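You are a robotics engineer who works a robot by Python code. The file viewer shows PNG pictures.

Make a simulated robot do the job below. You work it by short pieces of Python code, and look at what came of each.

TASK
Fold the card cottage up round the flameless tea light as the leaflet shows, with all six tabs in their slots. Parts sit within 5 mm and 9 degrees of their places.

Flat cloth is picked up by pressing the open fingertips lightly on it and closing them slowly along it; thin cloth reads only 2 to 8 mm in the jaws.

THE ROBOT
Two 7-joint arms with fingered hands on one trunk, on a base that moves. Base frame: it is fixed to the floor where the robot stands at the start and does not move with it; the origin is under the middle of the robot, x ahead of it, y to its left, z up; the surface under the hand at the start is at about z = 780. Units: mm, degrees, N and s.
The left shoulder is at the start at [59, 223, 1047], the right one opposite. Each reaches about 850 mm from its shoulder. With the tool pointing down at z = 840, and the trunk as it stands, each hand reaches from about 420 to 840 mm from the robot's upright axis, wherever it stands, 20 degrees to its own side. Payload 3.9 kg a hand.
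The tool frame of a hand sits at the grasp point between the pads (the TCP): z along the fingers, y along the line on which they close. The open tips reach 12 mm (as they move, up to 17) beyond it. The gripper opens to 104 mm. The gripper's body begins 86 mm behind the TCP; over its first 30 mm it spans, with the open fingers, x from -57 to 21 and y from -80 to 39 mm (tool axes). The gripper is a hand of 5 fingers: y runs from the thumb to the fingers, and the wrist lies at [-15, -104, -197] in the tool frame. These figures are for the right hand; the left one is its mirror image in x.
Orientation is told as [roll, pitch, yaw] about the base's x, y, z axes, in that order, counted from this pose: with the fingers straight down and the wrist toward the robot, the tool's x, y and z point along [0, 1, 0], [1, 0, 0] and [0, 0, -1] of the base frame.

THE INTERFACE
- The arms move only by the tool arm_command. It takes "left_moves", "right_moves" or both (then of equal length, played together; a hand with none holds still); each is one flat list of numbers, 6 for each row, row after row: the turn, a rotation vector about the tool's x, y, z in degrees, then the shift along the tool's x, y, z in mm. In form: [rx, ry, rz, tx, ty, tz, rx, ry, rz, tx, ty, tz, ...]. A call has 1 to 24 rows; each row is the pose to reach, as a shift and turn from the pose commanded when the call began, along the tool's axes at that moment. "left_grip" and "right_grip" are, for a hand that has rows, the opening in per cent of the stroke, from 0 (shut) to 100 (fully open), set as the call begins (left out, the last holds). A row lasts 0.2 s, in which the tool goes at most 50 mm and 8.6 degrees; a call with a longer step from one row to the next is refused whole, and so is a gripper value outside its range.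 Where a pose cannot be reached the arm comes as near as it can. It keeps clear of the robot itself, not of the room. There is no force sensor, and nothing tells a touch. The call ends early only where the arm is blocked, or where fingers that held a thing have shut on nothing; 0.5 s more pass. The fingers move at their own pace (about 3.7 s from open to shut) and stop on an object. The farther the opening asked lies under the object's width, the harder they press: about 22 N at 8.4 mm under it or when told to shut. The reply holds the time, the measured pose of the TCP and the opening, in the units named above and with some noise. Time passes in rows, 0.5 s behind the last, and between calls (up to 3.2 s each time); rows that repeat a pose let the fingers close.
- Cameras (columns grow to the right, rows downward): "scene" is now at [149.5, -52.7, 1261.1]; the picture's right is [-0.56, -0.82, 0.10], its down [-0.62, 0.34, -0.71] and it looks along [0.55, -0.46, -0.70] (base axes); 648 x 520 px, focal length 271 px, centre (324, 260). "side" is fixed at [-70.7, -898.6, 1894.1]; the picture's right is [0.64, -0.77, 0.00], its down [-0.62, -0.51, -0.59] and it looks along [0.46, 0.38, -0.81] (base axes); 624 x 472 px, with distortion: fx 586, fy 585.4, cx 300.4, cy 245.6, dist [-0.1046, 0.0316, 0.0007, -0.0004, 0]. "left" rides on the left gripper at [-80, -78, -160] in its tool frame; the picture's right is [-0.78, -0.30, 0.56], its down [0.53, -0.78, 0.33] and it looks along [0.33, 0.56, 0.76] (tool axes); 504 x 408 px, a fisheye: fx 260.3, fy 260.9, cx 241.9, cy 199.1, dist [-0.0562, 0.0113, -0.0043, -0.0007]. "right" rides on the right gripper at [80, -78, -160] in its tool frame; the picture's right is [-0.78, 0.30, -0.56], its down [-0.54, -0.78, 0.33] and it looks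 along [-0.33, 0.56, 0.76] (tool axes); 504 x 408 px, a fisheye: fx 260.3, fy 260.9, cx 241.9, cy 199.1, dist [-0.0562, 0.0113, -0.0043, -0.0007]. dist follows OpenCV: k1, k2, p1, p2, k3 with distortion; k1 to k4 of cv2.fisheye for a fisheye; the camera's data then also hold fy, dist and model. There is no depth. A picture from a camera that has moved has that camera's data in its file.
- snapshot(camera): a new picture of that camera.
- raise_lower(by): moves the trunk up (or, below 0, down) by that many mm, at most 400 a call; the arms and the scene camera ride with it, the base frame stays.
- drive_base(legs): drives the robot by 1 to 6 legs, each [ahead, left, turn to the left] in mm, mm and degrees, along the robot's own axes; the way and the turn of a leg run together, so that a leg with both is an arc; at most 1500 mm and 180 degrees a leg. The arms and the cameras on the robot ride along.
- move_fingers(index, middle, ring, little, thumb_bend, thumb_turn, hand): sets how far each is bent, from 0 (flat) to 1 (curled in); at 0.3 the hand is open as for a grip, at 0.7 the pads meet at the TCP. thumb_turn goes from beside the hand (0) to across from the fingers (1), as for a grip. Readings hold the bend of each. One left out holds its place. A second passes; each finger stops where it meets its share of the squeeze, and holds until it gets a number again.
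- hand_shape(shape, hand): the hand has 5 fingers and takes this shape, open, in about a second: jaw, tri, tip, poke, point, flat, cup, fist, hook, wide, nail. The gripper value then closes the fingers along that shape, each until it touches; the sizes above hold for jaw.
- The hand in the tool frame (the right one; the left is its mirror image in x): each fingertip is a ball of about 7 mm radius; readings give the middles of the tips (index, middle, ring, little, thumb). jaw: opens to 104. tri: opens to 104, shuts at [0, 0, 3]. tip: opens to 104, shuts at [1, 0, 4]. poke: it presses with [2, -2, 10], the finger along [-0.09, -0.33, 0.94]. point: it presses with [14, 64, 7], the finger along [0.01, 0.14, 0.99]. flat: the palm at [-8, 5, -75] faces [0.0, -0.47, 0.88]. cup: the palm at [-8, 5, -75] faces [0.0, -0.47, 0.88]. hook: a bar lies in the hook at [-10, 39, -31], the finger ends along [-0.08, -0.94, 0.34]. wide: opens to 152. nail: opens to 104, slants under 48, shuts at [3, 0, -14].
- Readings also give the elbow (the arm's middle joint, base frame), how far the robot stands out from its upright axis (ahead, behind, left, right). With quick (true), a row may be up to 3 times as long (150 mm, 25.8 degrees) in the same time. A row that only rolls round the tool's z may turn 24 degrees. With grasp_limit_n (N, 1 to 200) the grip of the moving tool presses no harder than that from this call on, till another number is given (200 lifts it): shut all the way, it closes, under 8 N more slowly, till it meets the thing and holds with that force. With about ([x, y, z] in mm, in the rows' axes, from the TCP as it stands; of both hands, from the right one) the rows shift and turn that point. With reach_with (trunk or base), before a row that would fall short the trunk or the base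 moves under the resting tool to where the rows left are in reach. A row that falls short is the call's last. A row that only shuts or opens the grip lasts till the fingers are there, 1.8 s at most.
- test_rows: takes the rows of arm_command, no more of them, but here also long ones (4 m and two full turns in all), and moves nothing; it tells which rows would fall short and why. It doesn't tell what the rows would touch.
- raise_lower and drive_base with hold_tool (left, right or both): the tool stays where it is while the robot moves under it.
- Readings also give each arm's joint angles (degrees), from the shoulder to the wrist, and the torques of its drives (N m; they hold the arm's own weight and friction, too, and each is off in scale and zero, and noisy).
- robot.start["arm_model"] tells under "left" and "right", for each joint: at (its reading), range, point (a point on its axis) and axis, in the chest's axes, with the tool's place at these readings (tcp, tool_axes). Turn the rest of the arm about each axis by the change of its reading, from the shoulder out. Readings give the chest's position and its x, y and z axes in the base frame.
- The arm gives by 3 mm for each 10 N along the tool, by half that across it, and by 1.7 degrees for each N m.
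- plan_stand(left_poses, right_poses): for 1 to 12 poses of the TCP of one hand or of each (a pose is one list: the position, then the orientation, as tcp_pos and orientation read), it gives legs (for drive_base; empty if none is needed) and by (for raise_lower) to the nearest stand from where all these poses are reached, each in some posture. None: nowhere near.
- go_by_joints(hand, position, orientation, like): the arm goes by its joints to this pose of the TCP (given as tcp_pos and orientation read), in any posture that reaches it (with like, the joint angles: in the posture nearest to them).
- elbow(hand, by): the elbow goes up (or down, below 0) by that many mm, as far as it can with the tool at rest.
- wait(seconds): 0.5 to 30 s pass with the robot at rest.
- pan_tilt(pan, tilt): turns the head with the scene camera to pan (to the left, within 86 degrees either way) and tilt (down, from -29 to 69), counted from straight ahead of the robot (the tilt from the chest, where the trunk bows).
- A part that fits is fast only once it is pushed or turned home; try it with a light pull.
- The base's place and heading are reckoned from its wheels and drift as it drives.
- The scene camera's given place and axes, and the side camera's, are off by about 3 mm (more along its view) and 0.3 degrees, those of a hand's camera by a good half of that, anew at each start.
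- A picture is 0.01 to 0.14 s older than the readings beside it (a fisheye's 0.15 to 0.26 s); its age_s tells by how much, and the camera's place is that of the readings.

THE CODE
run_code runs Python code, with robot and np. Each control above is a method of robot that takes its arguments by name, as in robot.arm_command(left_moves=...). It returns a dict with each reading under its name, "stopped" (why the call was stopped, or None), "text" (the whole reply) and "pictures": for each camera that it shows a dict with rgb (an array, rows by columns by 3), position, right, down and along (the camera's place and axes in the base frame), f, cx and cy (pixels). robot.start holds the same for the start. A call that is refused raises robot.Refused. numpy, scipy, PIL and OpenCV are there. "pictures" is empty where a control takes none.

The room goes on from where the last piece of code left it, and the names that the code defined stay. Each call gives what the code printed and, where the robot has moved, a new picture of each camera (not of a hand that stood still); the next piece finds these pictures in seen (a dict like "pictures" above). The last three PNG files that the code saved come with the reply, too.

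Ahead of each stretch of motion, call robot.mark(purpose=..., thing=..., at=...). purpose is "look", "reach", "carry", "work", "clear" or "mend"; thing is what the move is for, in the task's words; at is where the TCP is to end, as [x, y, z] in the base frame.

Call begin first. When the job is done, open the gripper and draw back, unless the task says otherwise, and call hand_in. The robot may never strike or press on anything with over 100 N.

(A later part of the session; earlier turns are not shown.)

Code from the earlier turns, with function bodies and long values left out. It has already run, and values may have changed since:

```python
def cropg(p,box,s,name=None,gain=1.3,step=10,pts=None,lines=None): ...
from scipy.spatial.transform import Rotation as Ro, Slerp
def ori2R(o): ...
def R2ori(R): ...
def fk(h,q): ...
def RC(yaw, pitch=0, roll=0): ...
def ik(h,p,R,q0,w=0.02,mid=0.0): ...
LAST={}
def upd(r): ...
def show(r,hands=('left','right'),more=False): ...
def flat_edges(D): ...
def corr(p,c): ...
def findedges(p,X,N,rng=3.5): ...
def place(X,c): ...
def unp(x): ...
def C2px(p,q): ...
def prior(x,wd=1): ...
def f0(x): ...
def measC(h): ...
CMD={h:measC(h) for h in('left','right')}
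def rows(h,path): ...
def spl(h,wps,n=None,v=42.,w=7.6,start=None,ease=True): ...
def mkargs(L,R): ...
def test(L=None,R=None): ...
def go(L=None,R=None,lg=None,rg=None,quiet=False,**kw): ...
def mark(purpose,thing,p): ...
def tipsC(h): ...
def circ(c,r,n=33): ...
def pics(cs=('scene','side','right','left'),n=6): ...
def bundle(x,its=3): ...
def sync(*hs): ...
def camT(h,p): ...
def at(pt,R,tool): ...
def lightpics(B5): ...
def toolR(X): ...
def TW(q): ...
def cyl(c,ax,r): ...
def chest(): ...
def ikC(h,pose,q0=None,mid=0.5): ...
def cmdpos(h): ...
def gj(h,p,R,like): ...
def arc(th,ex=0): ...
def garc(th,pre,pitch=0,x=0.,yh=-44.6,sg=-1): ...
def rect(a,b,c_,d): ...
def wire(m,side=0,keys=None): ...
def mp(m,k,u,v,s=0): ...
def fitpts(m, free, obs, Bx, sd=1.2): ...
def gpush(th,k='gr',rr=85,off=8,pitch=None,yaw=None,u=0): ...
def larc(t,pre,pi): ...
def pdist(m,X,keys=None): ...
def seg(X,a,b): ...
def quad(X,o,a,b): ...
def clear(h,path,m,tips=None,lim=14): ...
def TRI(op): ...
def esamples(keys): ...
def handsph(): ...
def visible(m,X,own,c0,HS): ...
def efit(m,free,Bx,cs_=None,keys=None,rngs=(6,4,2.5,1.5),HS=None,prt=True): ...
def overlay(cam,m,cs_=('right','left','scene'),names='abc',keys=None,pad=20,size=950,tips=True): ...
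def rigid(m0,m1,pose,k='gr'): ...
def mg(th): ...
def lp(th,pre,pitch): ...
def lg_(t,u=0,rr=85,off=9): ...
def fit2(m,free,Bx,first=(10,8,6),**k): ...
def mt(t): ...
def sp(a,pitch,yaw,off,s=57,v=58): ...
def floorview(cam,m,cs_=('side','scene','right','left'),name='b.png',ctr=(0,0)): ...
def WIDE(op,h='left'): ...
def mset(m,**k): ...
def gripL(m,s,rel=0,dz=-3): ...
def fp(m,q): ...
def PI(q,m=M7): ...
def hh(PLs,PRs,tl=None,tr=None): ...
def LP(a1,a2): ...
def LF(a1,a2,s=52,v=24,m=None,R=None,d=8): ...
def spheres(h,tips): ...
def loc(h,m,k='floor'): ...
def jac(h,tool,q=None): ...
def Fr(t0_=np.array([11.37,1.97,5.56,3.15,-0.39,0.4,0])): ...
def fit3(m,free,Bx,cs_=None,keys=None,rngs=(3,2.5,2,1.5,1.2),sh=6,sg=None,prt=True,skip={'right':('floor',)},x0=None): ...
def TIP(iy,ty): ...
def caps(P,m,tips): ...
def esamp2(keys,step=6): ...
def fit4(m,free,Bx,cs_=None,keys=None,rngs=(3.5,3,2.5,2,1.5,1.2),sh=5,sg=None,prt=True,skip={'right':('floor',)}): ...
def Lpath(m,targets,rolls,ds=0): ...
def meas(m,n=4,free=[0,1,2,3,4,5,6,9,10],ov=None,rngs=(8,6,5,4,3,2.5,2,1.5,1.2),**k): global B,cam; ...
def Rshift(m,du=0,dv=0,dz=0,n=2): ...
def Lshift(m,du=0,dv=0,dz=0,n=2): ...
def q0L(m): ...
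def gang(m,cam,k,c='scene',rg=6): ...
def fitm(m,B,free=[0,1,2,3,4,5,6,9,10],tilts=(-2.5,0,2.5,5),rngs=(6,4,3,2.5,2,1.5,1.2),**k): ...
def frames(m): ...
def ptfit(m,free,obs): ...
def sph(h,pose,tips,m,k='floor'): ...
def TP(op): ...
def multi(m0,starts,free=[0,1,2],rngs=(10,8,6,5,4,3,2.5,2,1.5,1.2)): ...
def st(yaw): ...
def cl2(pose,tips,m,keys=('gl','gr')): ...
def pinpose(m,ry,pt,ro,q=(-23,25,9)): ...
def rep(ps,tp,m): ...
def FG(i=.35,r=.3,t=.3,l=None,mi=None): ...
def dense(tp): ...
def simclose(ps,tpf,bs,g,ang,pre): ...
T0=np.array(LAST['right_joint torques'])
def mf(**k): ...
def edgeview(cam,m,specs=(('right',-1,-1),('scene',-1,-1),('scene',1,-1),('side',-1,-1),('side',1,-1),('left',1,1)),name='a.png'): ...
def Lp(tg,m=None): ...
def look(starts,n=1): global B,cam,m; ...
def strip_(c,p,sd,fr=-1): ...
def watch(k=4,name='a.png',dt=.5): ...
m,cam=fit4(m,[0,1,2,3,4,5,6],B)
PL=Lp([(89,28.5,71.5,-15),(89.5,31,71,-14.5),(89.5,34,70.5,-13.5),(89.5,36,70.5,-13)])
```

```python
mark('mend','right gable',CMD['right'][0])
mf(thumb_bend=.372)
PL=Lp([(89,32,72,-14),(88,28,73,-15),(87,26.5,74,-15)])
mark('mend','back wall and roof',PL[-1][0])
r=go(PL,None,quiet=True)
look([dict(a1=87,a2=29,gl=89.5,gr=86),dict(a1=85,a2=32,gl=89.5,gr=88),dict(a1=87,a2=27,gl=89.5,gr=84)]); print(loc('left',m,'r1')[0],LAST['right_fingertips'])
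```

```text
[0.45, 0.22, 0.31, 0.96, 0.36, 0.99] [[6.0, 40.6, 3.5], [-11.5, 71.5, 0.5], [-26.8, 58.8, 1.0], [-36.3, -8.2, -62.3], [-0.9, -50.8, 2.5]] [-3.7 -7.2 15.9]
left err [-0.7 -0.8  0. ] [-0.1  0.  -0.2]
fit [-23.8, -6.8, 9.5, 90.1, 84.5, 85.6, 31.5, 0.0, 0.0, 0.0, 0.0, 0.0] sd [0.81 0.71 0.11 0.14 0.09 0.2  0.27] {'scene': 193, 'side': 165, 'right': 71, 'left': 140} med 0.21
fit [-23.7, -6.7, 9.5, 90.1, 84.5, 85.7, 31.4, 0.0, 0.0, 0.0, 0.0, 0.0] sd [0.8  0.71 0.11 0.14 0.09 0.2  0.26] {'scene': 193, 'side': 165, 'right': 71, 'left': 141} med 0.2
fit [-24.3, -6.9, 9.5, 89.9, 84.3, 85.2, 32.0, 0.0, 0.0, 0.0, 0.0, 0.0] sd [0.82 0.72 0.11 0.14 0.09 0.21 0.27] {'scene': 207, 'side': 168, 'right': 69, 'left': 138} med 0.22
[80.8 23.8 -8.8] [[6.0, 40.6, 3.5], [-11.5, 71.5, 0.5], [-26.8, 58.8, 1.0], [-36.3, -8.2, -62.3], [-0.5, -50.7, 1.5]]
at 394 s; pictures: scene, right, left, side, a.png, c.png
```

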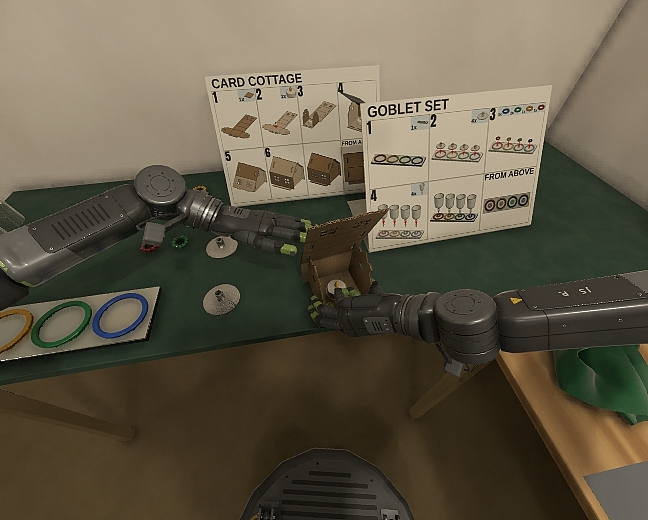

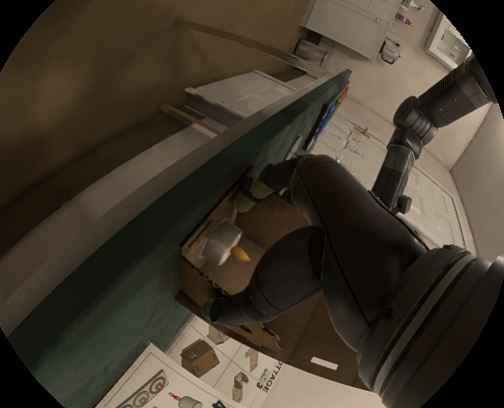

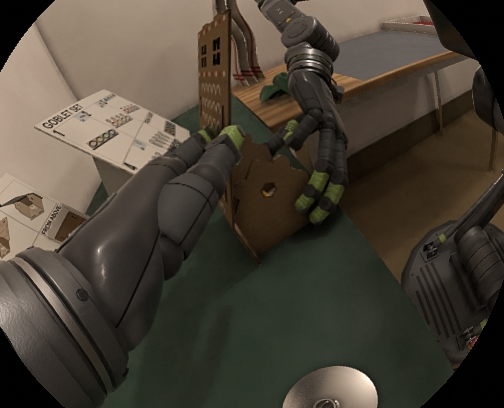

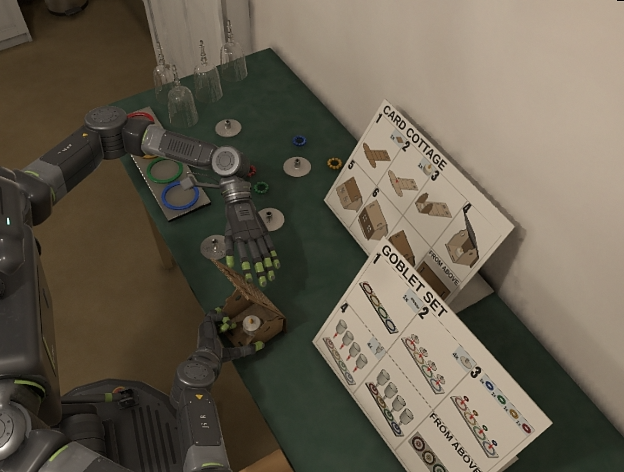

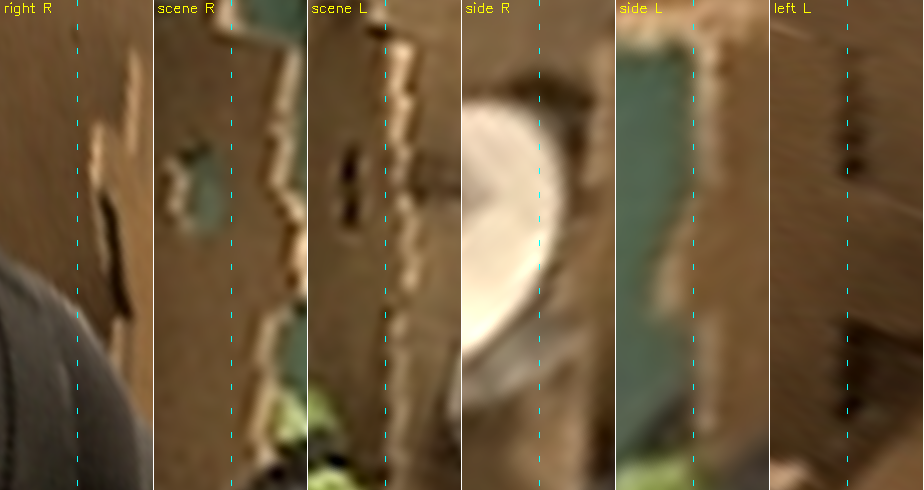

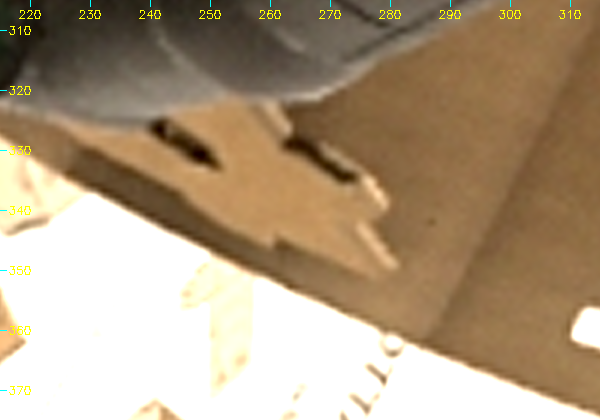

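```python
PL=Lp([(88.5,27.5,74.5,-15),(89.5,29.5,75,-14.5),(89.5,32,75,-14),(89.5,34,75,-13.5)])
mark('work','back wall and roof',PL[-1][0])
r=go(PL,None,quiet=True)
look([dict(a1=88,a2=33,gl=89.5,gr=85),dict(a1=86,a2=38,gl=88.5,gr=87),dict(a1=84,a2=42,gl=88.5,gr=86)]); print(loc('left',m,'r1')[0],LAST['right_fingertips'],LAST['left_fingertips'][0])
```

```text
left err [-0.3  0.6  0.7] [-0.2  0.   0. ]
fit [-23.6, -6.8, 9.2, 89.4, 88.9, 90.5, 30.9, 0.0, 0.0, 0.0, 0.0, 0.0] sd [0.81 0.75 0.12 0.2  0.1  0.24 0.32] {'scene': 123, 'side': 117, 'right': 65, 'left': 57} med 0.24
fit [-22.4, -7.6, 9.6, 88.7, 89.1, 88.7, 36.7, 0.0, 0.0, 0.0, 0.0, 0.0] sd [0.78 0.72 0.11 0.19 0.09 0.21 0.28] {'scene': 154, 'side': 189, 'right': 76, 'left': 125} med 0.21
fit [-22.4, -7.7, 9.6, 88.6, 89.1, 88.6, 36.7, 0.0, 0.0, 0.0, 0.0, 0.0] sd [0.78 0.73 0.11 0.19 0.09 0.21 0.28] {'scene': 157, 'side': 189, 'right': 76, 'left': 125} med 0.21
[82.5 27.2 -7.2] [[4.5, 38.7, 4.2], [-11.5, 71.5, 0.5], [-26.8, 58.8, 1.0], [-36.3, -8.2, -62.3], [-0.5, -50.7, 3.0]] [-17.0, 98.3, -27.4]
at 396 s; pictures: scene, left, side, a.png, c.png
```

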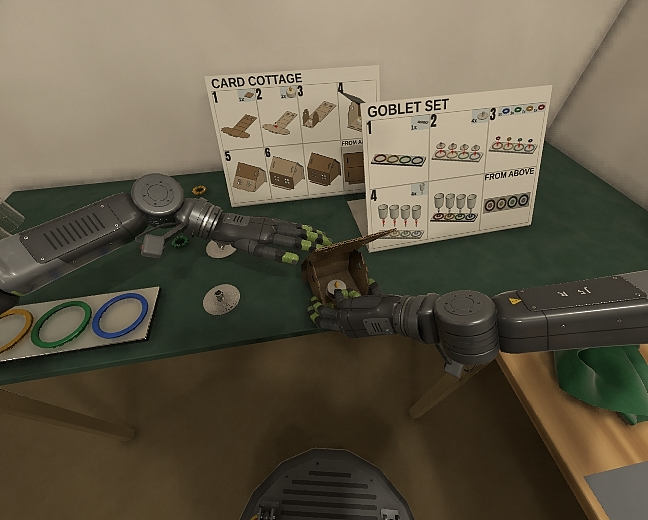

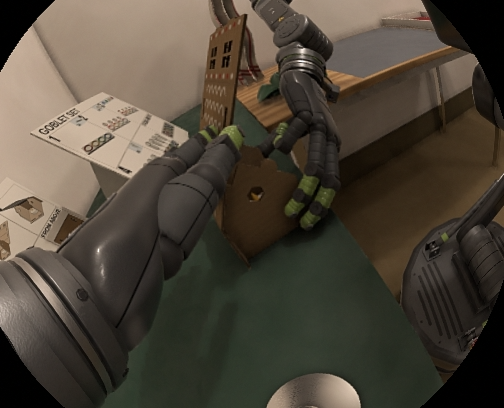

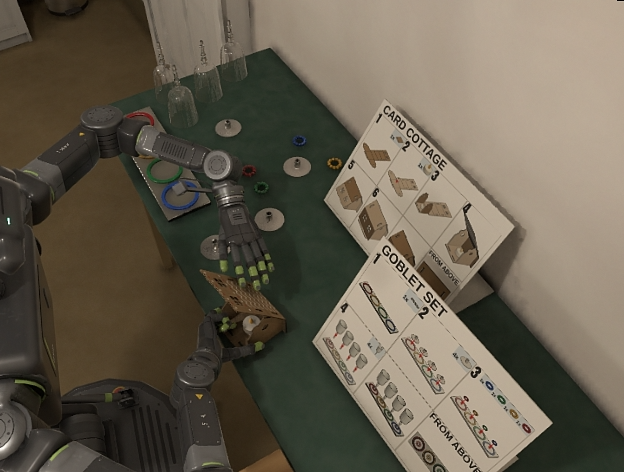

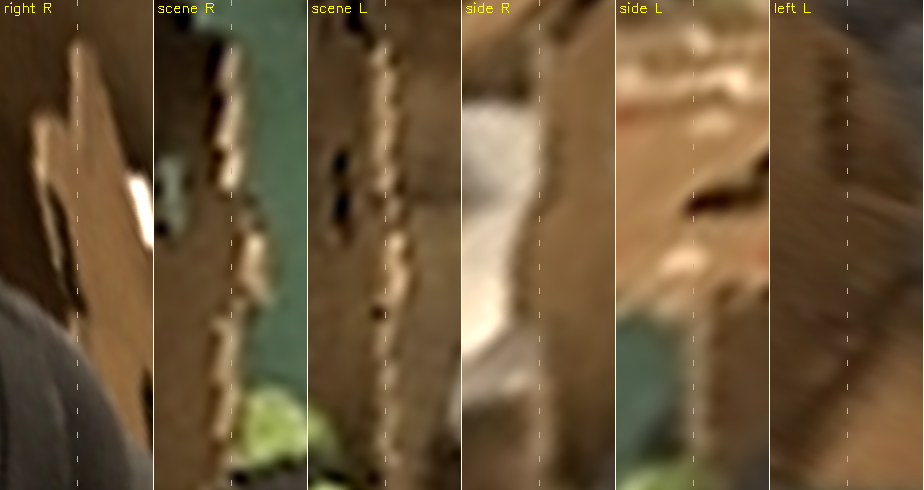

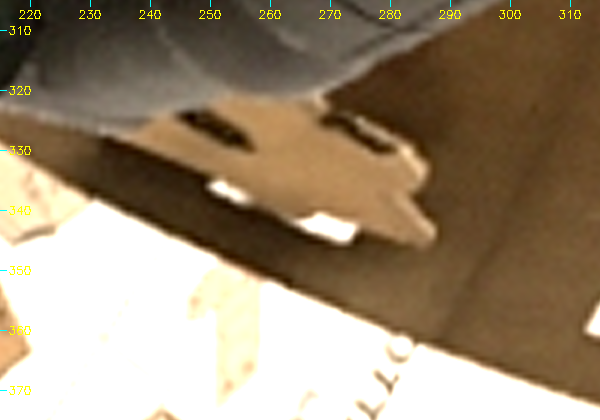

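```python
PL=Lp([(89.5,36,75,-13),(89.5,39,75,-12.5),(89.5,41.5,74.5,-12),(89.5,43,74,-12)])
mark('work','back wall and roof',PL[-1][0])
r=go(PL,None,quiet=True)
B=pics(n=1); sc,m,cam=multi(mset(m,gl=89.5,gr=89.5),[dict(a1=89.5,a2=45),dict(a1=87,a2=49),dict(a1=89.5,a2=45,a3=4)],free=[0,1,2,3,4,5,6,7],rngs=(5,4,3,2,1.5,1.2)); print(loc('left',m,'r1'),LAST['left_fingertips'][0])
cropg(cam['side'],(205,265,295,355),9,'a.png',gain=1.8,step=10); cropg(cam['scene'],(290,222,410,302),8,'b.png',gain=1.8,step=10); cropg(cam['left'],(170,100,310,280),5,'c.png',gain=2,step=10);
```

```text
left err [0.7 1.6 1.1] [-0.5  0.3  0.3]
fit [-21.6, -6.5, 9.6, 89.0, 89.8, 91.4, 42.5, 0.4, 0.0, 0.0, 0.0, 0.0] sd [0.85 0.8  0.14 0.24 0.13 0.42 0.72 0.49] {'scene': 121, 'side': 129, 'right': 55, 'left': 49} med 0.24
fit [-21.6, -6.6, 9.5, 89.1, 89.8, 91.3, 42.5, 0.4, 0.0, 0.0, 0.0, 0.0] sd [0.85 0.79 0.14 0.24 0.13 0.41 0.71 0.48] {'scene': 125, 'side': 129, 'right': 54, 'left': 50} med 0.24
fit [-23.4, -6.4, 10.2, 88.9, 89.3, 91.8, 35.3, 12.0, 0.0, 0.0, 0.0, 0.0] sd [0.85 0.78 0.14 0.21 0.1  0.37 0.69 0.48] {'scene': 100, 'side': 118, 'right': 56, 'left': 46} med 0.22
[[ 81.   27.1 -12.2]
 [ 57.2   8.7 -18.9]
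 [ 38.1  13.2 -35.5]
 [ 16.8  29.4 -53.8]
 [ 90.4  79.   -7.6]] [-17.1, 99.0, -29.1]
at 397 s; pictures: scene, left, side, a.png, b.png, c.png
```

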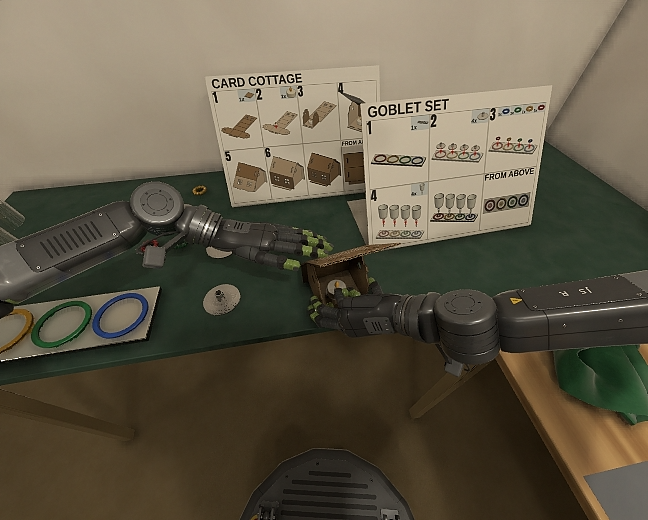

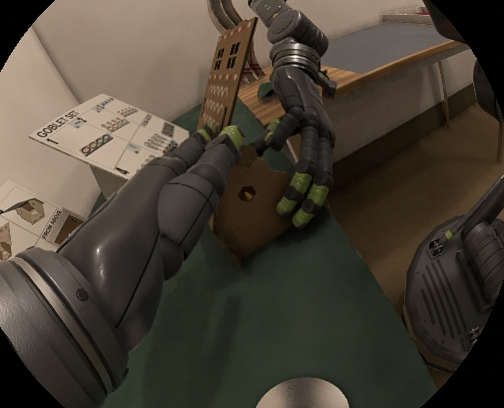

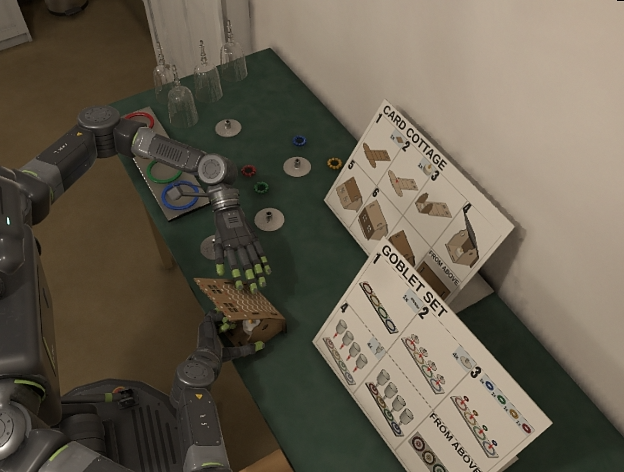

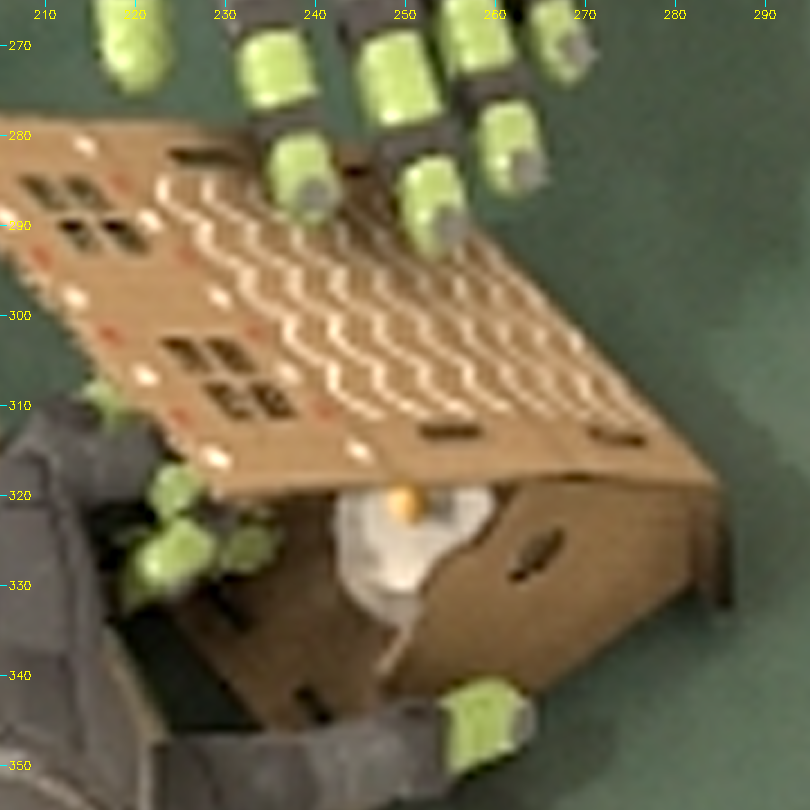

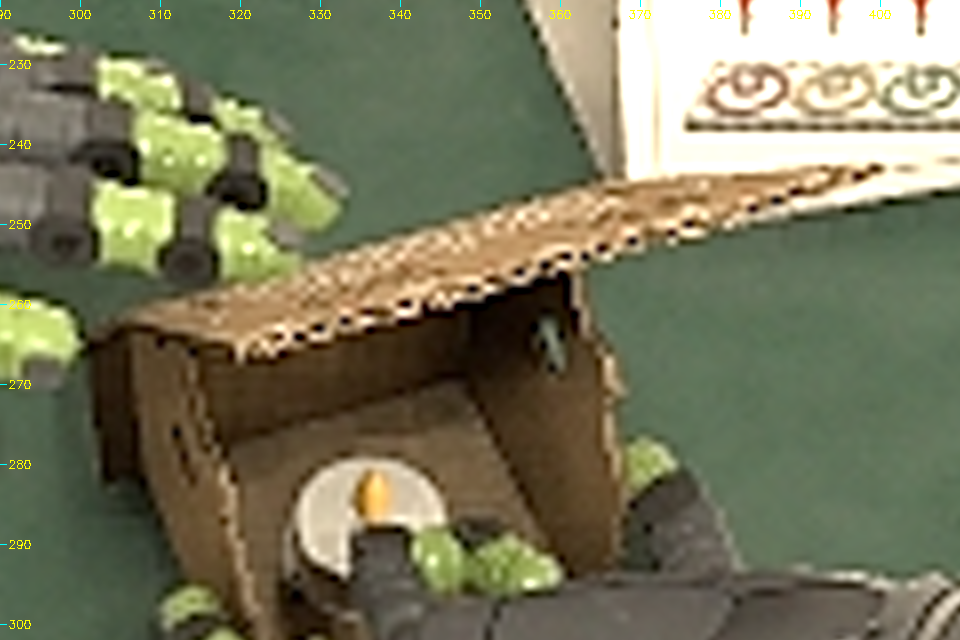

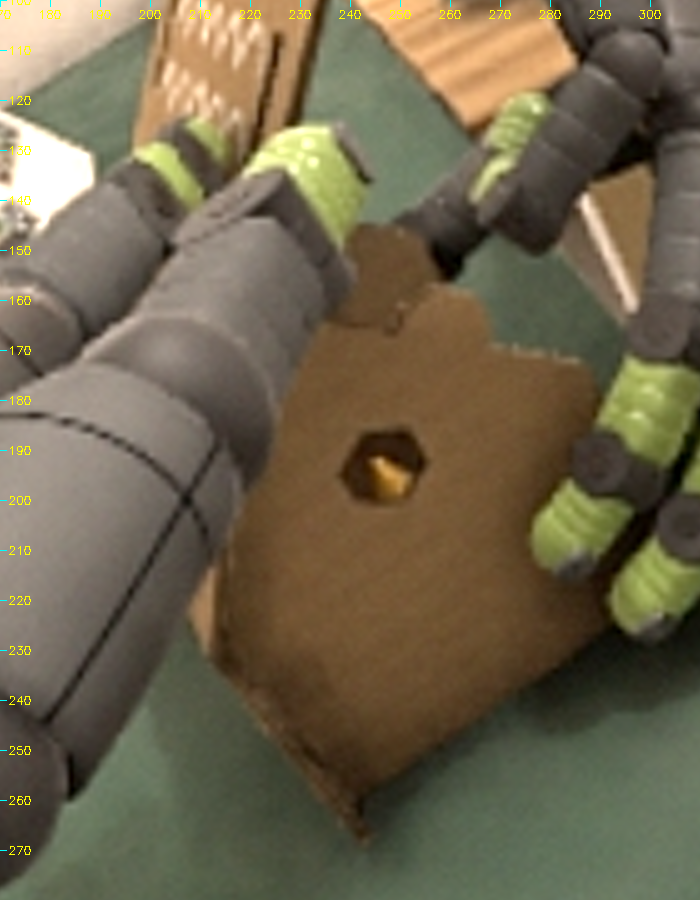

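```python
B=pics(n=2); sc,m,cam=multi(mset(m,x=-22.5,y=-7,yaw=9.6,gl=89.5,gr=89.5),[dict(a1=89,a2=39,a3=7),dict(a1=88,a2=42,a3=5),dict(a1=89.5,a2=41,a3=2),dict(a1=87,a2=42,a3=8)],free=[0,1,2,3,4,5,6,7],rngs=(5,4,3,2,1.5,1.2)); print(loc('left',m,'r1'))
overlay(cam,m,cs_=('side','left'),names='ab',size=800,pad=10); cropg(cam['right'],(195,295,375,400),5,'c.png',gain=2.6,step=10);
```

```text
fit [-21.3, -6.4, 9.9, 88.9, 89.2, 90.6, 36.6, 6.7, 0.0, 0.0, 0.0, 0.0] sd [0.81 0.74 0.12 0.21 0.09 0.35 0.64 0.38] {'scene': 142, 'side': 187, 'right': 65, 'left': 105} med 0.19
fit [-21.3, -6.4, 9.9, 88.9, 89.2, 90.6, 36.5, 6.7, 0.0, 0.0, 0.0, 0.0] sd [0.81 0.74 0.12 0.21 0.09 0.35 0.64 0.38] {'scene': 141, 'side': 188, 'right': 65, 'left': 106} med 0.19
fit [-21.3, -6.4, 9.9, 88.9, 89.2, 90.5, 36.6, 6.7, 0.0, 0.0, 0.0, 0.0] sd [0.8  0.74 0.12 0.21 0.09 0.35 0.64 0.38] {'scene': 144, 'side': 187, 'right': 65, 'left': 105} med 0.19
fit [-21.9, -6.8, 9.9, 88.9, 89.1, 90.4, 36.7, 6.7, 0.0, 0.0, 0.0, 0.0] sd [0.82 0.75 0.12 0.22 0.09 0.36 0.64 0.38] {'scene': 146, 'side': 186, 'right': 64, 'left': 105} med 0.19
[[ 82.5  26.9  -1.9]
 [ 59.7   8.4 -11.2]
 [ 42.7  12.7 -30. ]
 [ 23.5  28.8 -50.7]
 [ 91.   79.    3.6]]
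at 397 s; pictures: a.png, b.png, c.png
```

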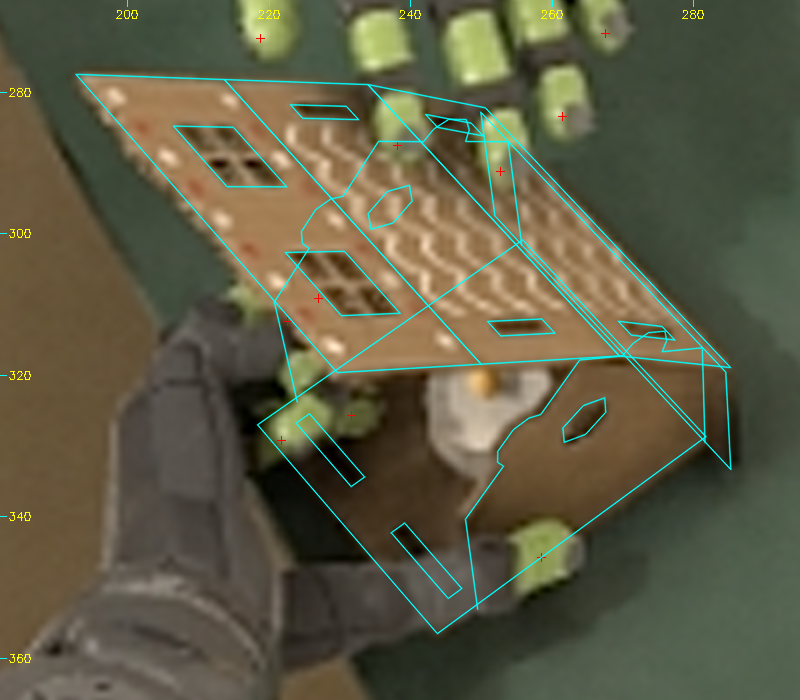

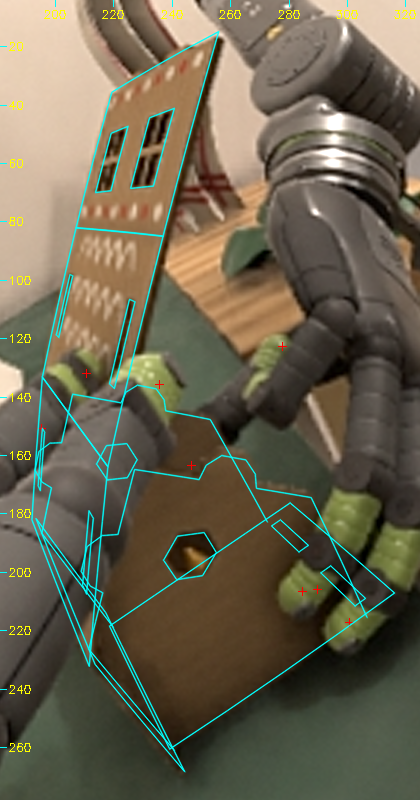

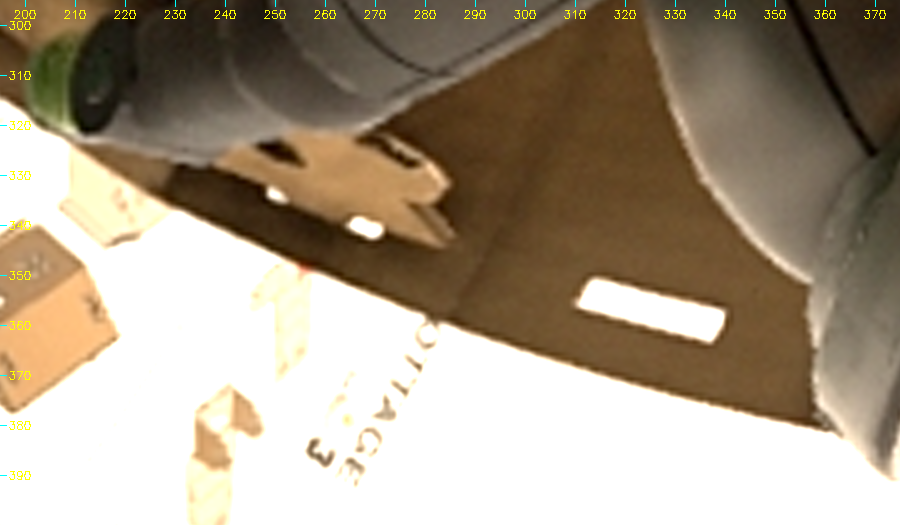

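```python
M44=m.copy(); FM=np.array([10.6,106.7,-17.9]); o,u,v,n=frames(m)['floor']
tm=CMD['left'][0]+CMD['left'][1]@FM
PL=spl('left',[at(tm-9.5*u+[0,0,-12.5],RC(-93,-22,-16),FM)],n=4)
mark('work','roof',PL[-1][0])
r=go(PL,None,quiet=True)
B=pics(n=1); sc,m,cam=multi(m,[dict(a1=90,a2=45,a3=4),dict(a1=89,a2=42,a3=10),dict(a1=90,a2=39,a3=16)],free=[0,1,2,3,4,5,6,7],rngs=(6,5,4,3,2,1.5,1.2)); print(loc('left',m,'r1'),LAST['left_fingertips'],Fr(T0))
overlay(cam,m,cs_=('side',),names='a',size=700,pad=10); cropg(cam['right'],(195,295,375,400),4,'c.png',gain=2.6,step=10);
```

```text
left err [1.2 1.9 3.1] [-1.1  0.3  0.8]
fit [-21.7, -7.3, 9.7, 89.2, 89.0, 90.2, 42.2, 7.3, 0.0, 0.0, 0.0, 0.0] sd [0.84 0.77 0.12 0.22 0.11 0.34 0.62 0.4 ] {'scene': 167, 'side': 182, 'right': 60, 'left': 98} med 0.18
fit [-21.6, -7.2, 9.7, 89.2, 89.0, 90.3, 42.0, 7.4, 0.0, 0.0, 0.0, 0.0] sd [0.83 0.76 0.12 0.22 0.11 0.33 0.6  0.39] {'scene': 167, 'side': 182, 'right': 60, 'left': 99} med 0.18
fit [-21.6, -7.2, 9.7, 89.2, 89.0, 90.4, 41.9, 7.5, 0.0, 0.0, 0.0, 0.0] sd [0.83 0.77 0.12 0.22 0.11 0.33 0.6  0.39] {'scene': 167, 'side': 182, 'right': 59, 'left': 99} med 0.18
[[ 82.5  26.6  -3.2]
 [ 58.   10.2  -6.9]
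 [ 36.9  13.8 -20.4]
 [ 14.7  29.4 -38. ]
 [ 89.4  80.8   4.4]] [[-16.0, 102.2, -32.9], [10.7, 107.2, -20.7], [33.4, 96.9, -24.6], [55.6, 75.8, -35.3], [-41.8, 55.3, -46.1]] [-3.5 -7.2 16.4]
at 398 s; pictures: scene, left, side, a.png, c.png
```

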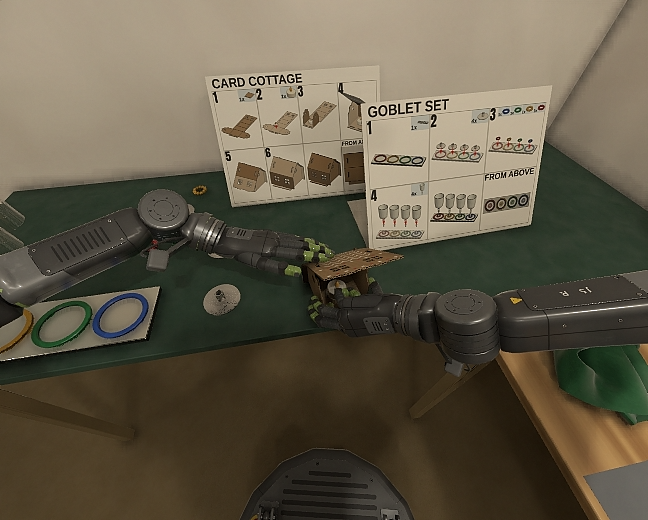

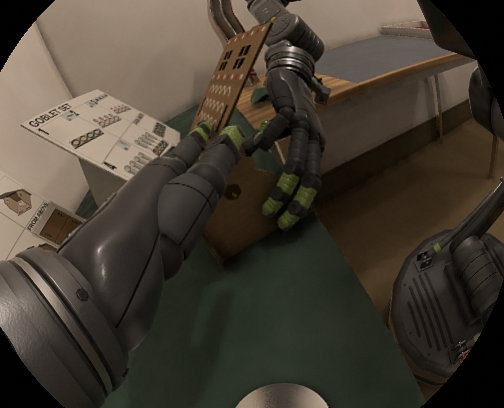

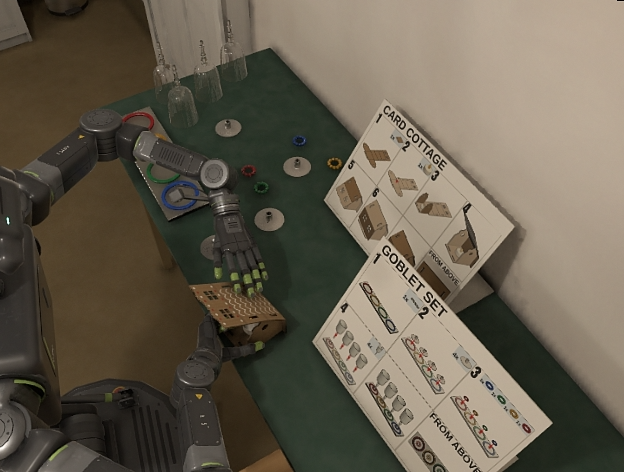

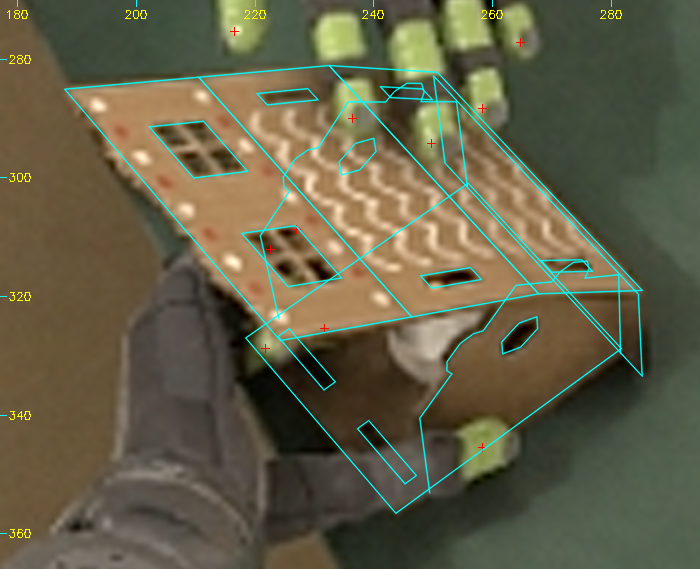

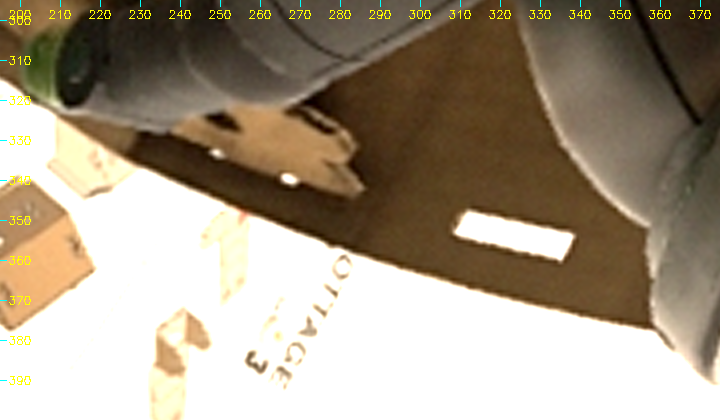

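```python
TL0=np.array(LAST['left_joint torques'])
PL=Lshift(m,-3.5,0,-5.5,3); mark('work','roof',PL[-1][0])
r=go(PL,None,quiet=True); print(TL0,LAST['left_joint torques'])
B=pics(n=1); sc,m,cam=multi(m,[dict(a1=90,a2=45,a3=7),dict(a1=90,a2=44,a3=12),dict(a1=90,a2=43,a3=20)],free=[0,1,2,3,4,5,6,7],rngs=(6,5,4,3,2,1.5,1.2)); print(loc('left',m,'r1'),LAST['left_fingertips'],Fr(T0))
overlay(cam,m,cs_=('side',),names='a',size=700,pad=10); cropg(cam['right'],(195,295,375,400),4,'c.png',gain=2.6,step=10);
```

```text
left err [0.1 0.5 4.9] [-1.4  0.2  0.8]
[11.7   0.39  5.55  4.5   0.33 -0.23 -0.2 ] [10.13, 0.97, 4.53, 4.44, -0.02, -0.31, -0.07]
fit [-22.2, -6.9, 9.8, 89.4, 89.1, 89.9, 45.5, 7.3, 0.0, 0.0, 0.0, 0.0] sd [0.82 0.76 0.12 0.24 0.1  0.34 0.59 0.39] {'scene': 165, 'side': 184, 'right': 61, 'left': 96} med 0.19
fit [-22.4, -7.3, 9.8, 92.5, 89.1, 89.9, 45.6, 7.2, 0.0, 0.0, 0.0, 0.0] sd [0.79 0.74 0.12 0.36 0.1  0.3  0.54 0.38] {'scene': 148, 'side': 183, 'right': 63, 'left': 98} med 0.19
fit [-18.8, -6.1, 9.5, 89.2, 89.1, 90.4, 40.7, 20.0, 0.0, 0.0, 0.0, 0.0] sd [0.86 0.87 0.14 0.33 0.1  0.39 0.73 0.54] {'scene': 81, 'side': 121, 'right': 61, 'left': 51} med 0.25
[[ 83.4  25.6  -2. ]
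 [ 57.7   9.2  -5.1]
 [ 37.   12.5 -16.7]
 [ 13.7  28.1 -33.2]
 [ 90.3  79.7   5.4]] [[-16.0, 102.2, -32.9], [11.8, 106.7, -21.0], [33.4, 96.9, -24.6], [55.6, 75.8, -35.3], [-41.8, 55.3, -46.1]] [-4.3 -8.1 17. ]
at 399 s; pictures: scene, left, side, a.png, c.png
```

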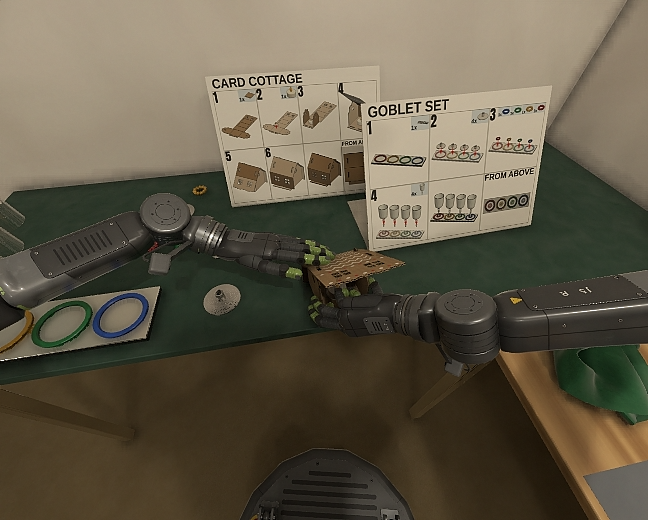

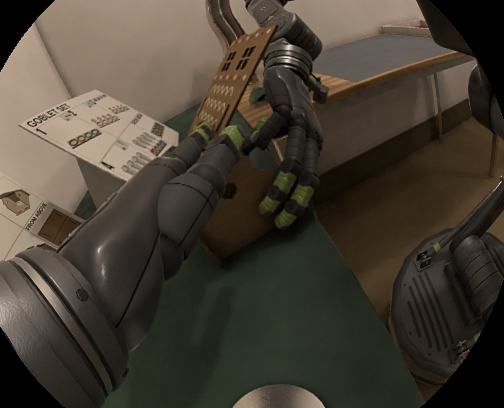

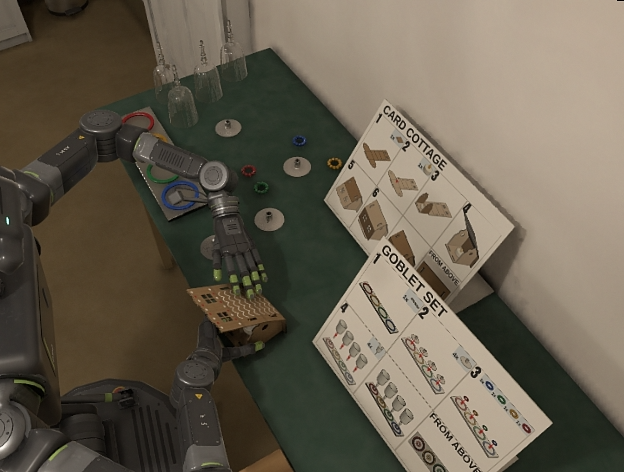

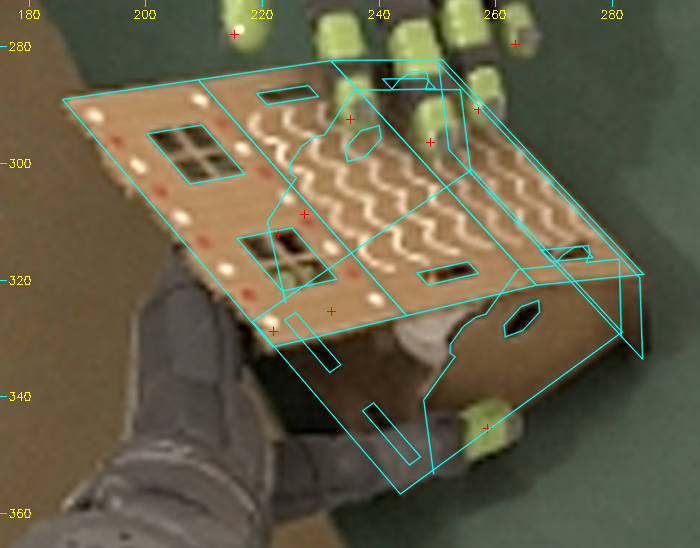

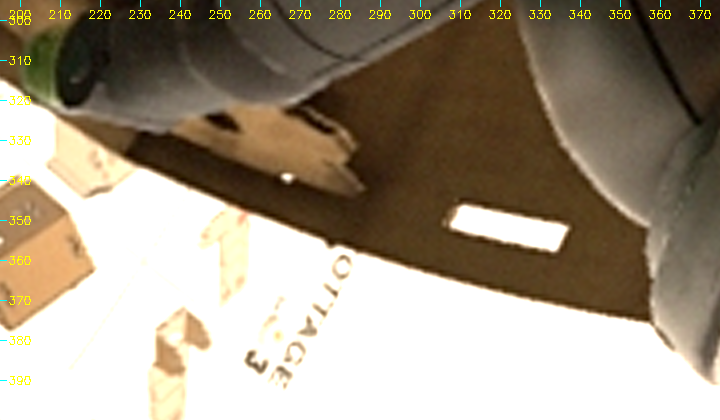

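```python
PL=Lshift(m,-2,0,-3.5,2); mark('work','roof',PL[-1][0])
r=go(PL,None,quiet=True); print(LAST['left_joint torques'])
B=pics(n=1); m,cam=fit4(m,[0,1,2,3,4,5,6,7],B); M45=m.copy(); LH=CMD['left']
PL=Lshift(m,12,0,15,4); mark('work','roof',PL[-1][0])
r=go(PL,None,quiet=True); print(LAST['left_joint torques'])
B=pics(n=1); sc,m,cam=multi(m,[dict(a1=90,a2=45,a3=3),dict(a1=90,a2=41,a3=3),dict(a1=87,a2=43,a3=3)],free=[0,1,2,3,4,5,6,7],rngs=(6,5,4,3,2,1.5,1.2)); print(loc('left',m,'r1'),LAST['left_fingertips'],Fr(T0))
overlay(cam,m,cs_=('side',),names='a',size=700,pad=10)
```

```text
left err [ 1.5 -0.3  4.6] [-1.7  0.3  1.1]
[9.25, 1.39, 4.08, 4.97, -0.11, -0.52, -0.22]
fit [-21.6, -6.6, 9.8, 89.5, 89.1, 90.6, 44.6, 7.6, 0.0, 0.0, 0.0, 0.0] sd [0.79 0.75 0.12 0.26 0.12 0.3  0.56 0.39] {'scene': 155, 'side': 185, 'right': 55, 'left': 102} med 0.15
left err [-1.1  1.2  0. ] [-0.1 -0.1  0.1]
[13.58, 2.26, 7.54, 2.96, 0.76, 0.5, 0.1]
fit [-22.3, -7.6, 9.8, 89.3, 89.0, 89.7, 45.7, 1.6, 0.0, 0.0, 0.0, 0.0] sd [0.82 0.75 0.12 0.21 0.11 0.3  0.56 0.38] {'scene': 172, 'side': 185, 'right': 58, 'left': 97} med 0.18
fit [-20.7, -5.9, 9.7, 88.9, 89.1, 90.5, 44.3, 2.3, 0.0, 0.0, 0.0, 0.0] sd [0.81 0.77 0.12 0.26 0.11 0.35 0.63 0.42] {'scene': 89, 'side': 186, 'right': 54, 'left': 100} med 0.17
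fit [-24.2, -7.0, 9.9, 89.0, 89.4, 86.4, 53.5, -10.4, 0.0, 0.0, 0.0, 0.0] sd [0.87 0.85 0.14 0.25 0.13 0.36 0.66 0.48] {'scene': 96, 'side': 137, 'right': 52, 'left': 39} med 0.26
[[ 81.6  25.7 -10.6]
 [ 53.7  10.6  -7.6]
 [ 35.1  12.7 -25.3]
 [ 12.1  28.  -42.3]
 [ 88.6  80.1  -4.3]] [[-16.0, 102.4, -33.0], [10.5, 104.2, -15.4], [33.4, 96.9, -24.6], [55.6, 75.8, -35.3], [-41.8, 55.3, -46.1]] [-3.9 -6.2 16.2]
at 401 s; pictures: scene, left, side, a.png
```

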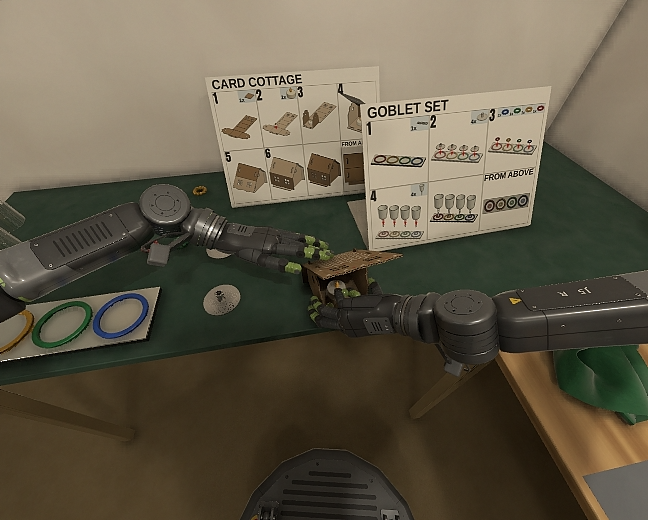

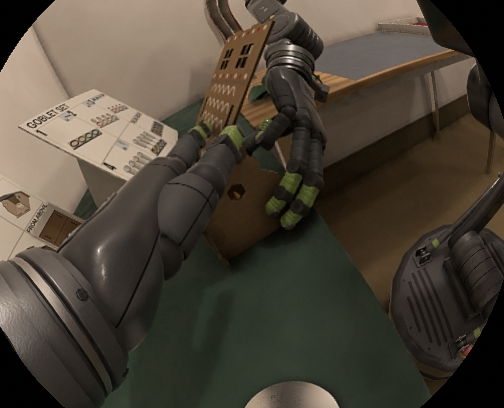

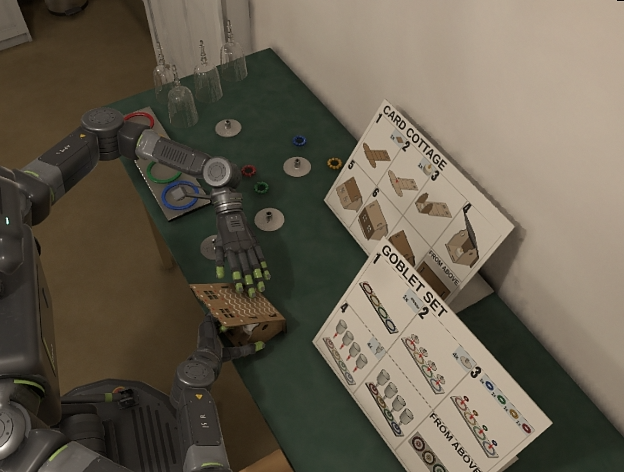

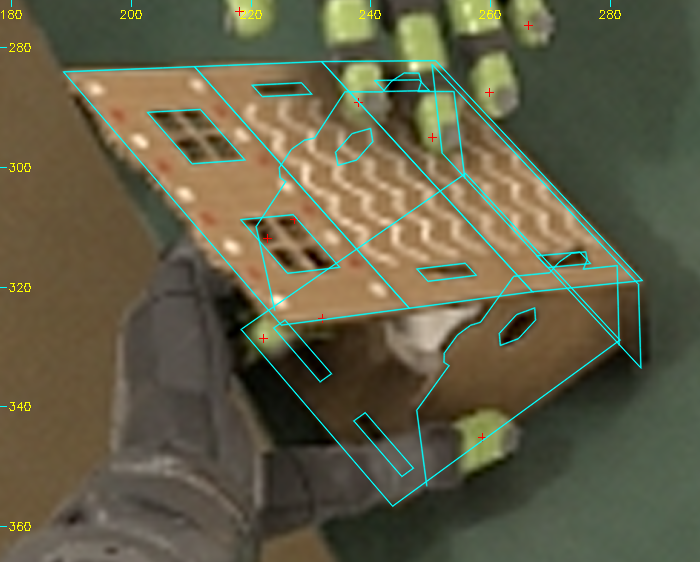

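```python
M46=mset(m,x=-22.2,y=-7.2,yaw=9.8,gl=89.5,gr=89.5,a1=90,a2=45,a3=2); m=M46.copy(); o,u,v,n=frames(m)['floor']
FB=np.array([-6,59,3.])
def L2(a3,s=46,v=12,d=8,ro=0,m=None,pt=-20,yw=-88,T=None):
    mm=mset(M46 if m is None else m,a3=a3); o,u,vv,n=frames(mm)['r2']; return at(o+s*u+v*vv-d*n,RC(yw,pt,ro),FB if T is None else T)
hov=L2(2,d=20,ro=-14); print(hov[0]-CMD['left'][0])
for a3 in(15,20,25,30,35): print(a3,end=' '); clear('right',[measC('right')],mset(m,a3=a3),lim=30)
PL=Lshift(m,6,0,9,2); mark('reach','roof',hov[0])
r=go(PL,None,quiet=True,grasp_limit_n=200)
B=pics(n=1); sc,m,cam=multi(m,[dict(a1=90,a2=45,a3=1),dict(a1=90,a2=39,a3=1)],free=[0,1,2,3,4,5,6,7],rngs=(6,5,4,3,2,1.5,1.2)); print(loc('left',m,'r1'),LAST['left_fingertips'])
TLb=[FB.tolist(),[10.6,106.7,-17.9],[33.4,96.9,-24.6],[55.6,75.8,-35.3],[-41.8,55.3,-46.1]]
for a3,ro in[(2,-14),(25,-6),(45,2),(70,12),(90,18)]:
    p=L2(a3,ro=ro); a_,ra_,na_=spheres('left',TLb); D=pdist(mset(M46,a3=a3),p[0]+a_@p[1].T); d=np.min([x-ra_ for x in D.values()],axis=0); j=np.argsort(d)[:4]; print(a3,[(na_[i],float(round(d[i],1))) for i in j],ikC('left',p)[0].round(0))
```

```text
[-18.85916574 -39.03909062  79.22594212]
15 right {'floor': (-0.2, 'iT', 0), 'gl': (-1.2, 'rT', 0), 'gr': (4.5, 't0.8', 0), 'front': (23.6, 'flange', 0), 'table': (1.8, 'iT', 0), 'light': (16.8, 'iT', 0)}
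20 right {'floor': (-0.2, 'iT', 0), 'gl': (-1.2, 'rT', 0), 'gr': (4.5, 't0.8', 0), 'r2': (29.7, 'palm', 0), 'front': (13.9, 'flange', 0), 'table': (1.8, 'iT', 0), 'light': (16.8, 'iT', 0)}
25 right {'floor': (-0.2, 'iT', 0), 'gl': (-1.2, 'rT', 0), 'gr': (4.5, 't0.8', 0), 'r2': (24.5, 'palm', 0), 'front': (5.1, 'flange', 0), 'table': (1.8, 'iT', 0), 'light': (16.8, 'iT', 0)}
30 right {'floor': (-0.2, 'iT', 0), 'gl': (-1.2, 'rT', 0), 'gr': (4.5, 't0.8', 0), 'r2': (19.7, 'palm', 0), 'front': (-2.7, 'palm', 0), 'table': (1.8, 'iT', 0), 'light': (16.8, 'iT', 0)}
35 right {'floor': (-0.2, 'iT', 0), 'gl': (-1.2, 'rT', 0), 'gr': (4.5, 't0.8', 0), 'r2': (14.6, 'lM', 0), 'front': (-12.2, 'palm', 0), 'table': (1.8, 'iT', 0), 'light': (16.8, 'iT', 0)}
left err [-1.   0.1 -0.1] [-0.2 -0.1  0.1]
fit [-21.8, -7.0, 9.7, 89.3, 89.1, 90.2, 45.2, 1.5, 0.0, 0.0, 0.0, 0.0] sd [0.79 0.71 0.11 0.19 0.1  0.29 0.51 0.33] {'scene': 182, 'side': 189, 'right': 63, 'left': 104} med 0.19
fit [-21.9, -6.0, 9.3, 89.2, 88.8, 90.3, 47.5, -13.6, 0.0, 0.0, 0.0, 0.0] sd [0.84 0.78 0.14 0.23 0.11 0.34 0.63 0.46] {'scene': 89, 'side': 125, 'right': 56, 'left': 45} med 0.25
[[ 83.8  24.2 -21. ]
 [ 55.9   9.1 -18. ]
 [ 37.4  11.3 -35.8]
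 [ 14.4  26.6 -52.8]
 [ 88.7  76.4 -13.9]] [[-16.0, 102.4, -33.0], [10.5, 104.2, -15.4], [33.4, 96.9, -24.6], [55.6, 75.8, -35.3], [-39.6, 56.3, -44.0]]
2 [('iT', -0.0), ('iD', 12.3), ('t1.0', 22.9), ('im', 23.0)] [ 89.  52. -77. 109. 122. -49. -28.]
25 [('iT', 0.0), ('iD', 13.8), ('im', 25.5), ('t1.0', 34.4)] [ 89.  55. -78. 118. 109. -42. -21.]
45 [('iT', -0.0), ('iD', 14.3), ('im', 26.2), ('mT', 36.5)] [ 84.  56. -75. 125.  91. -40. -11.]
70 [('iT', -0.0), ('iD', 14.2), ('im', 25.8), ('rT', 29.3)] [ 69.  54. -64. 131.  68. -44.  -3.]
90 [('iT', 0.0), ('iD', 13.1), ('rT', 17.5), ('rD', 18.4)] [ 60.  53. -57. 133.  57. -47.  -3.]
at 402 s; pictures: scene, left, side
```

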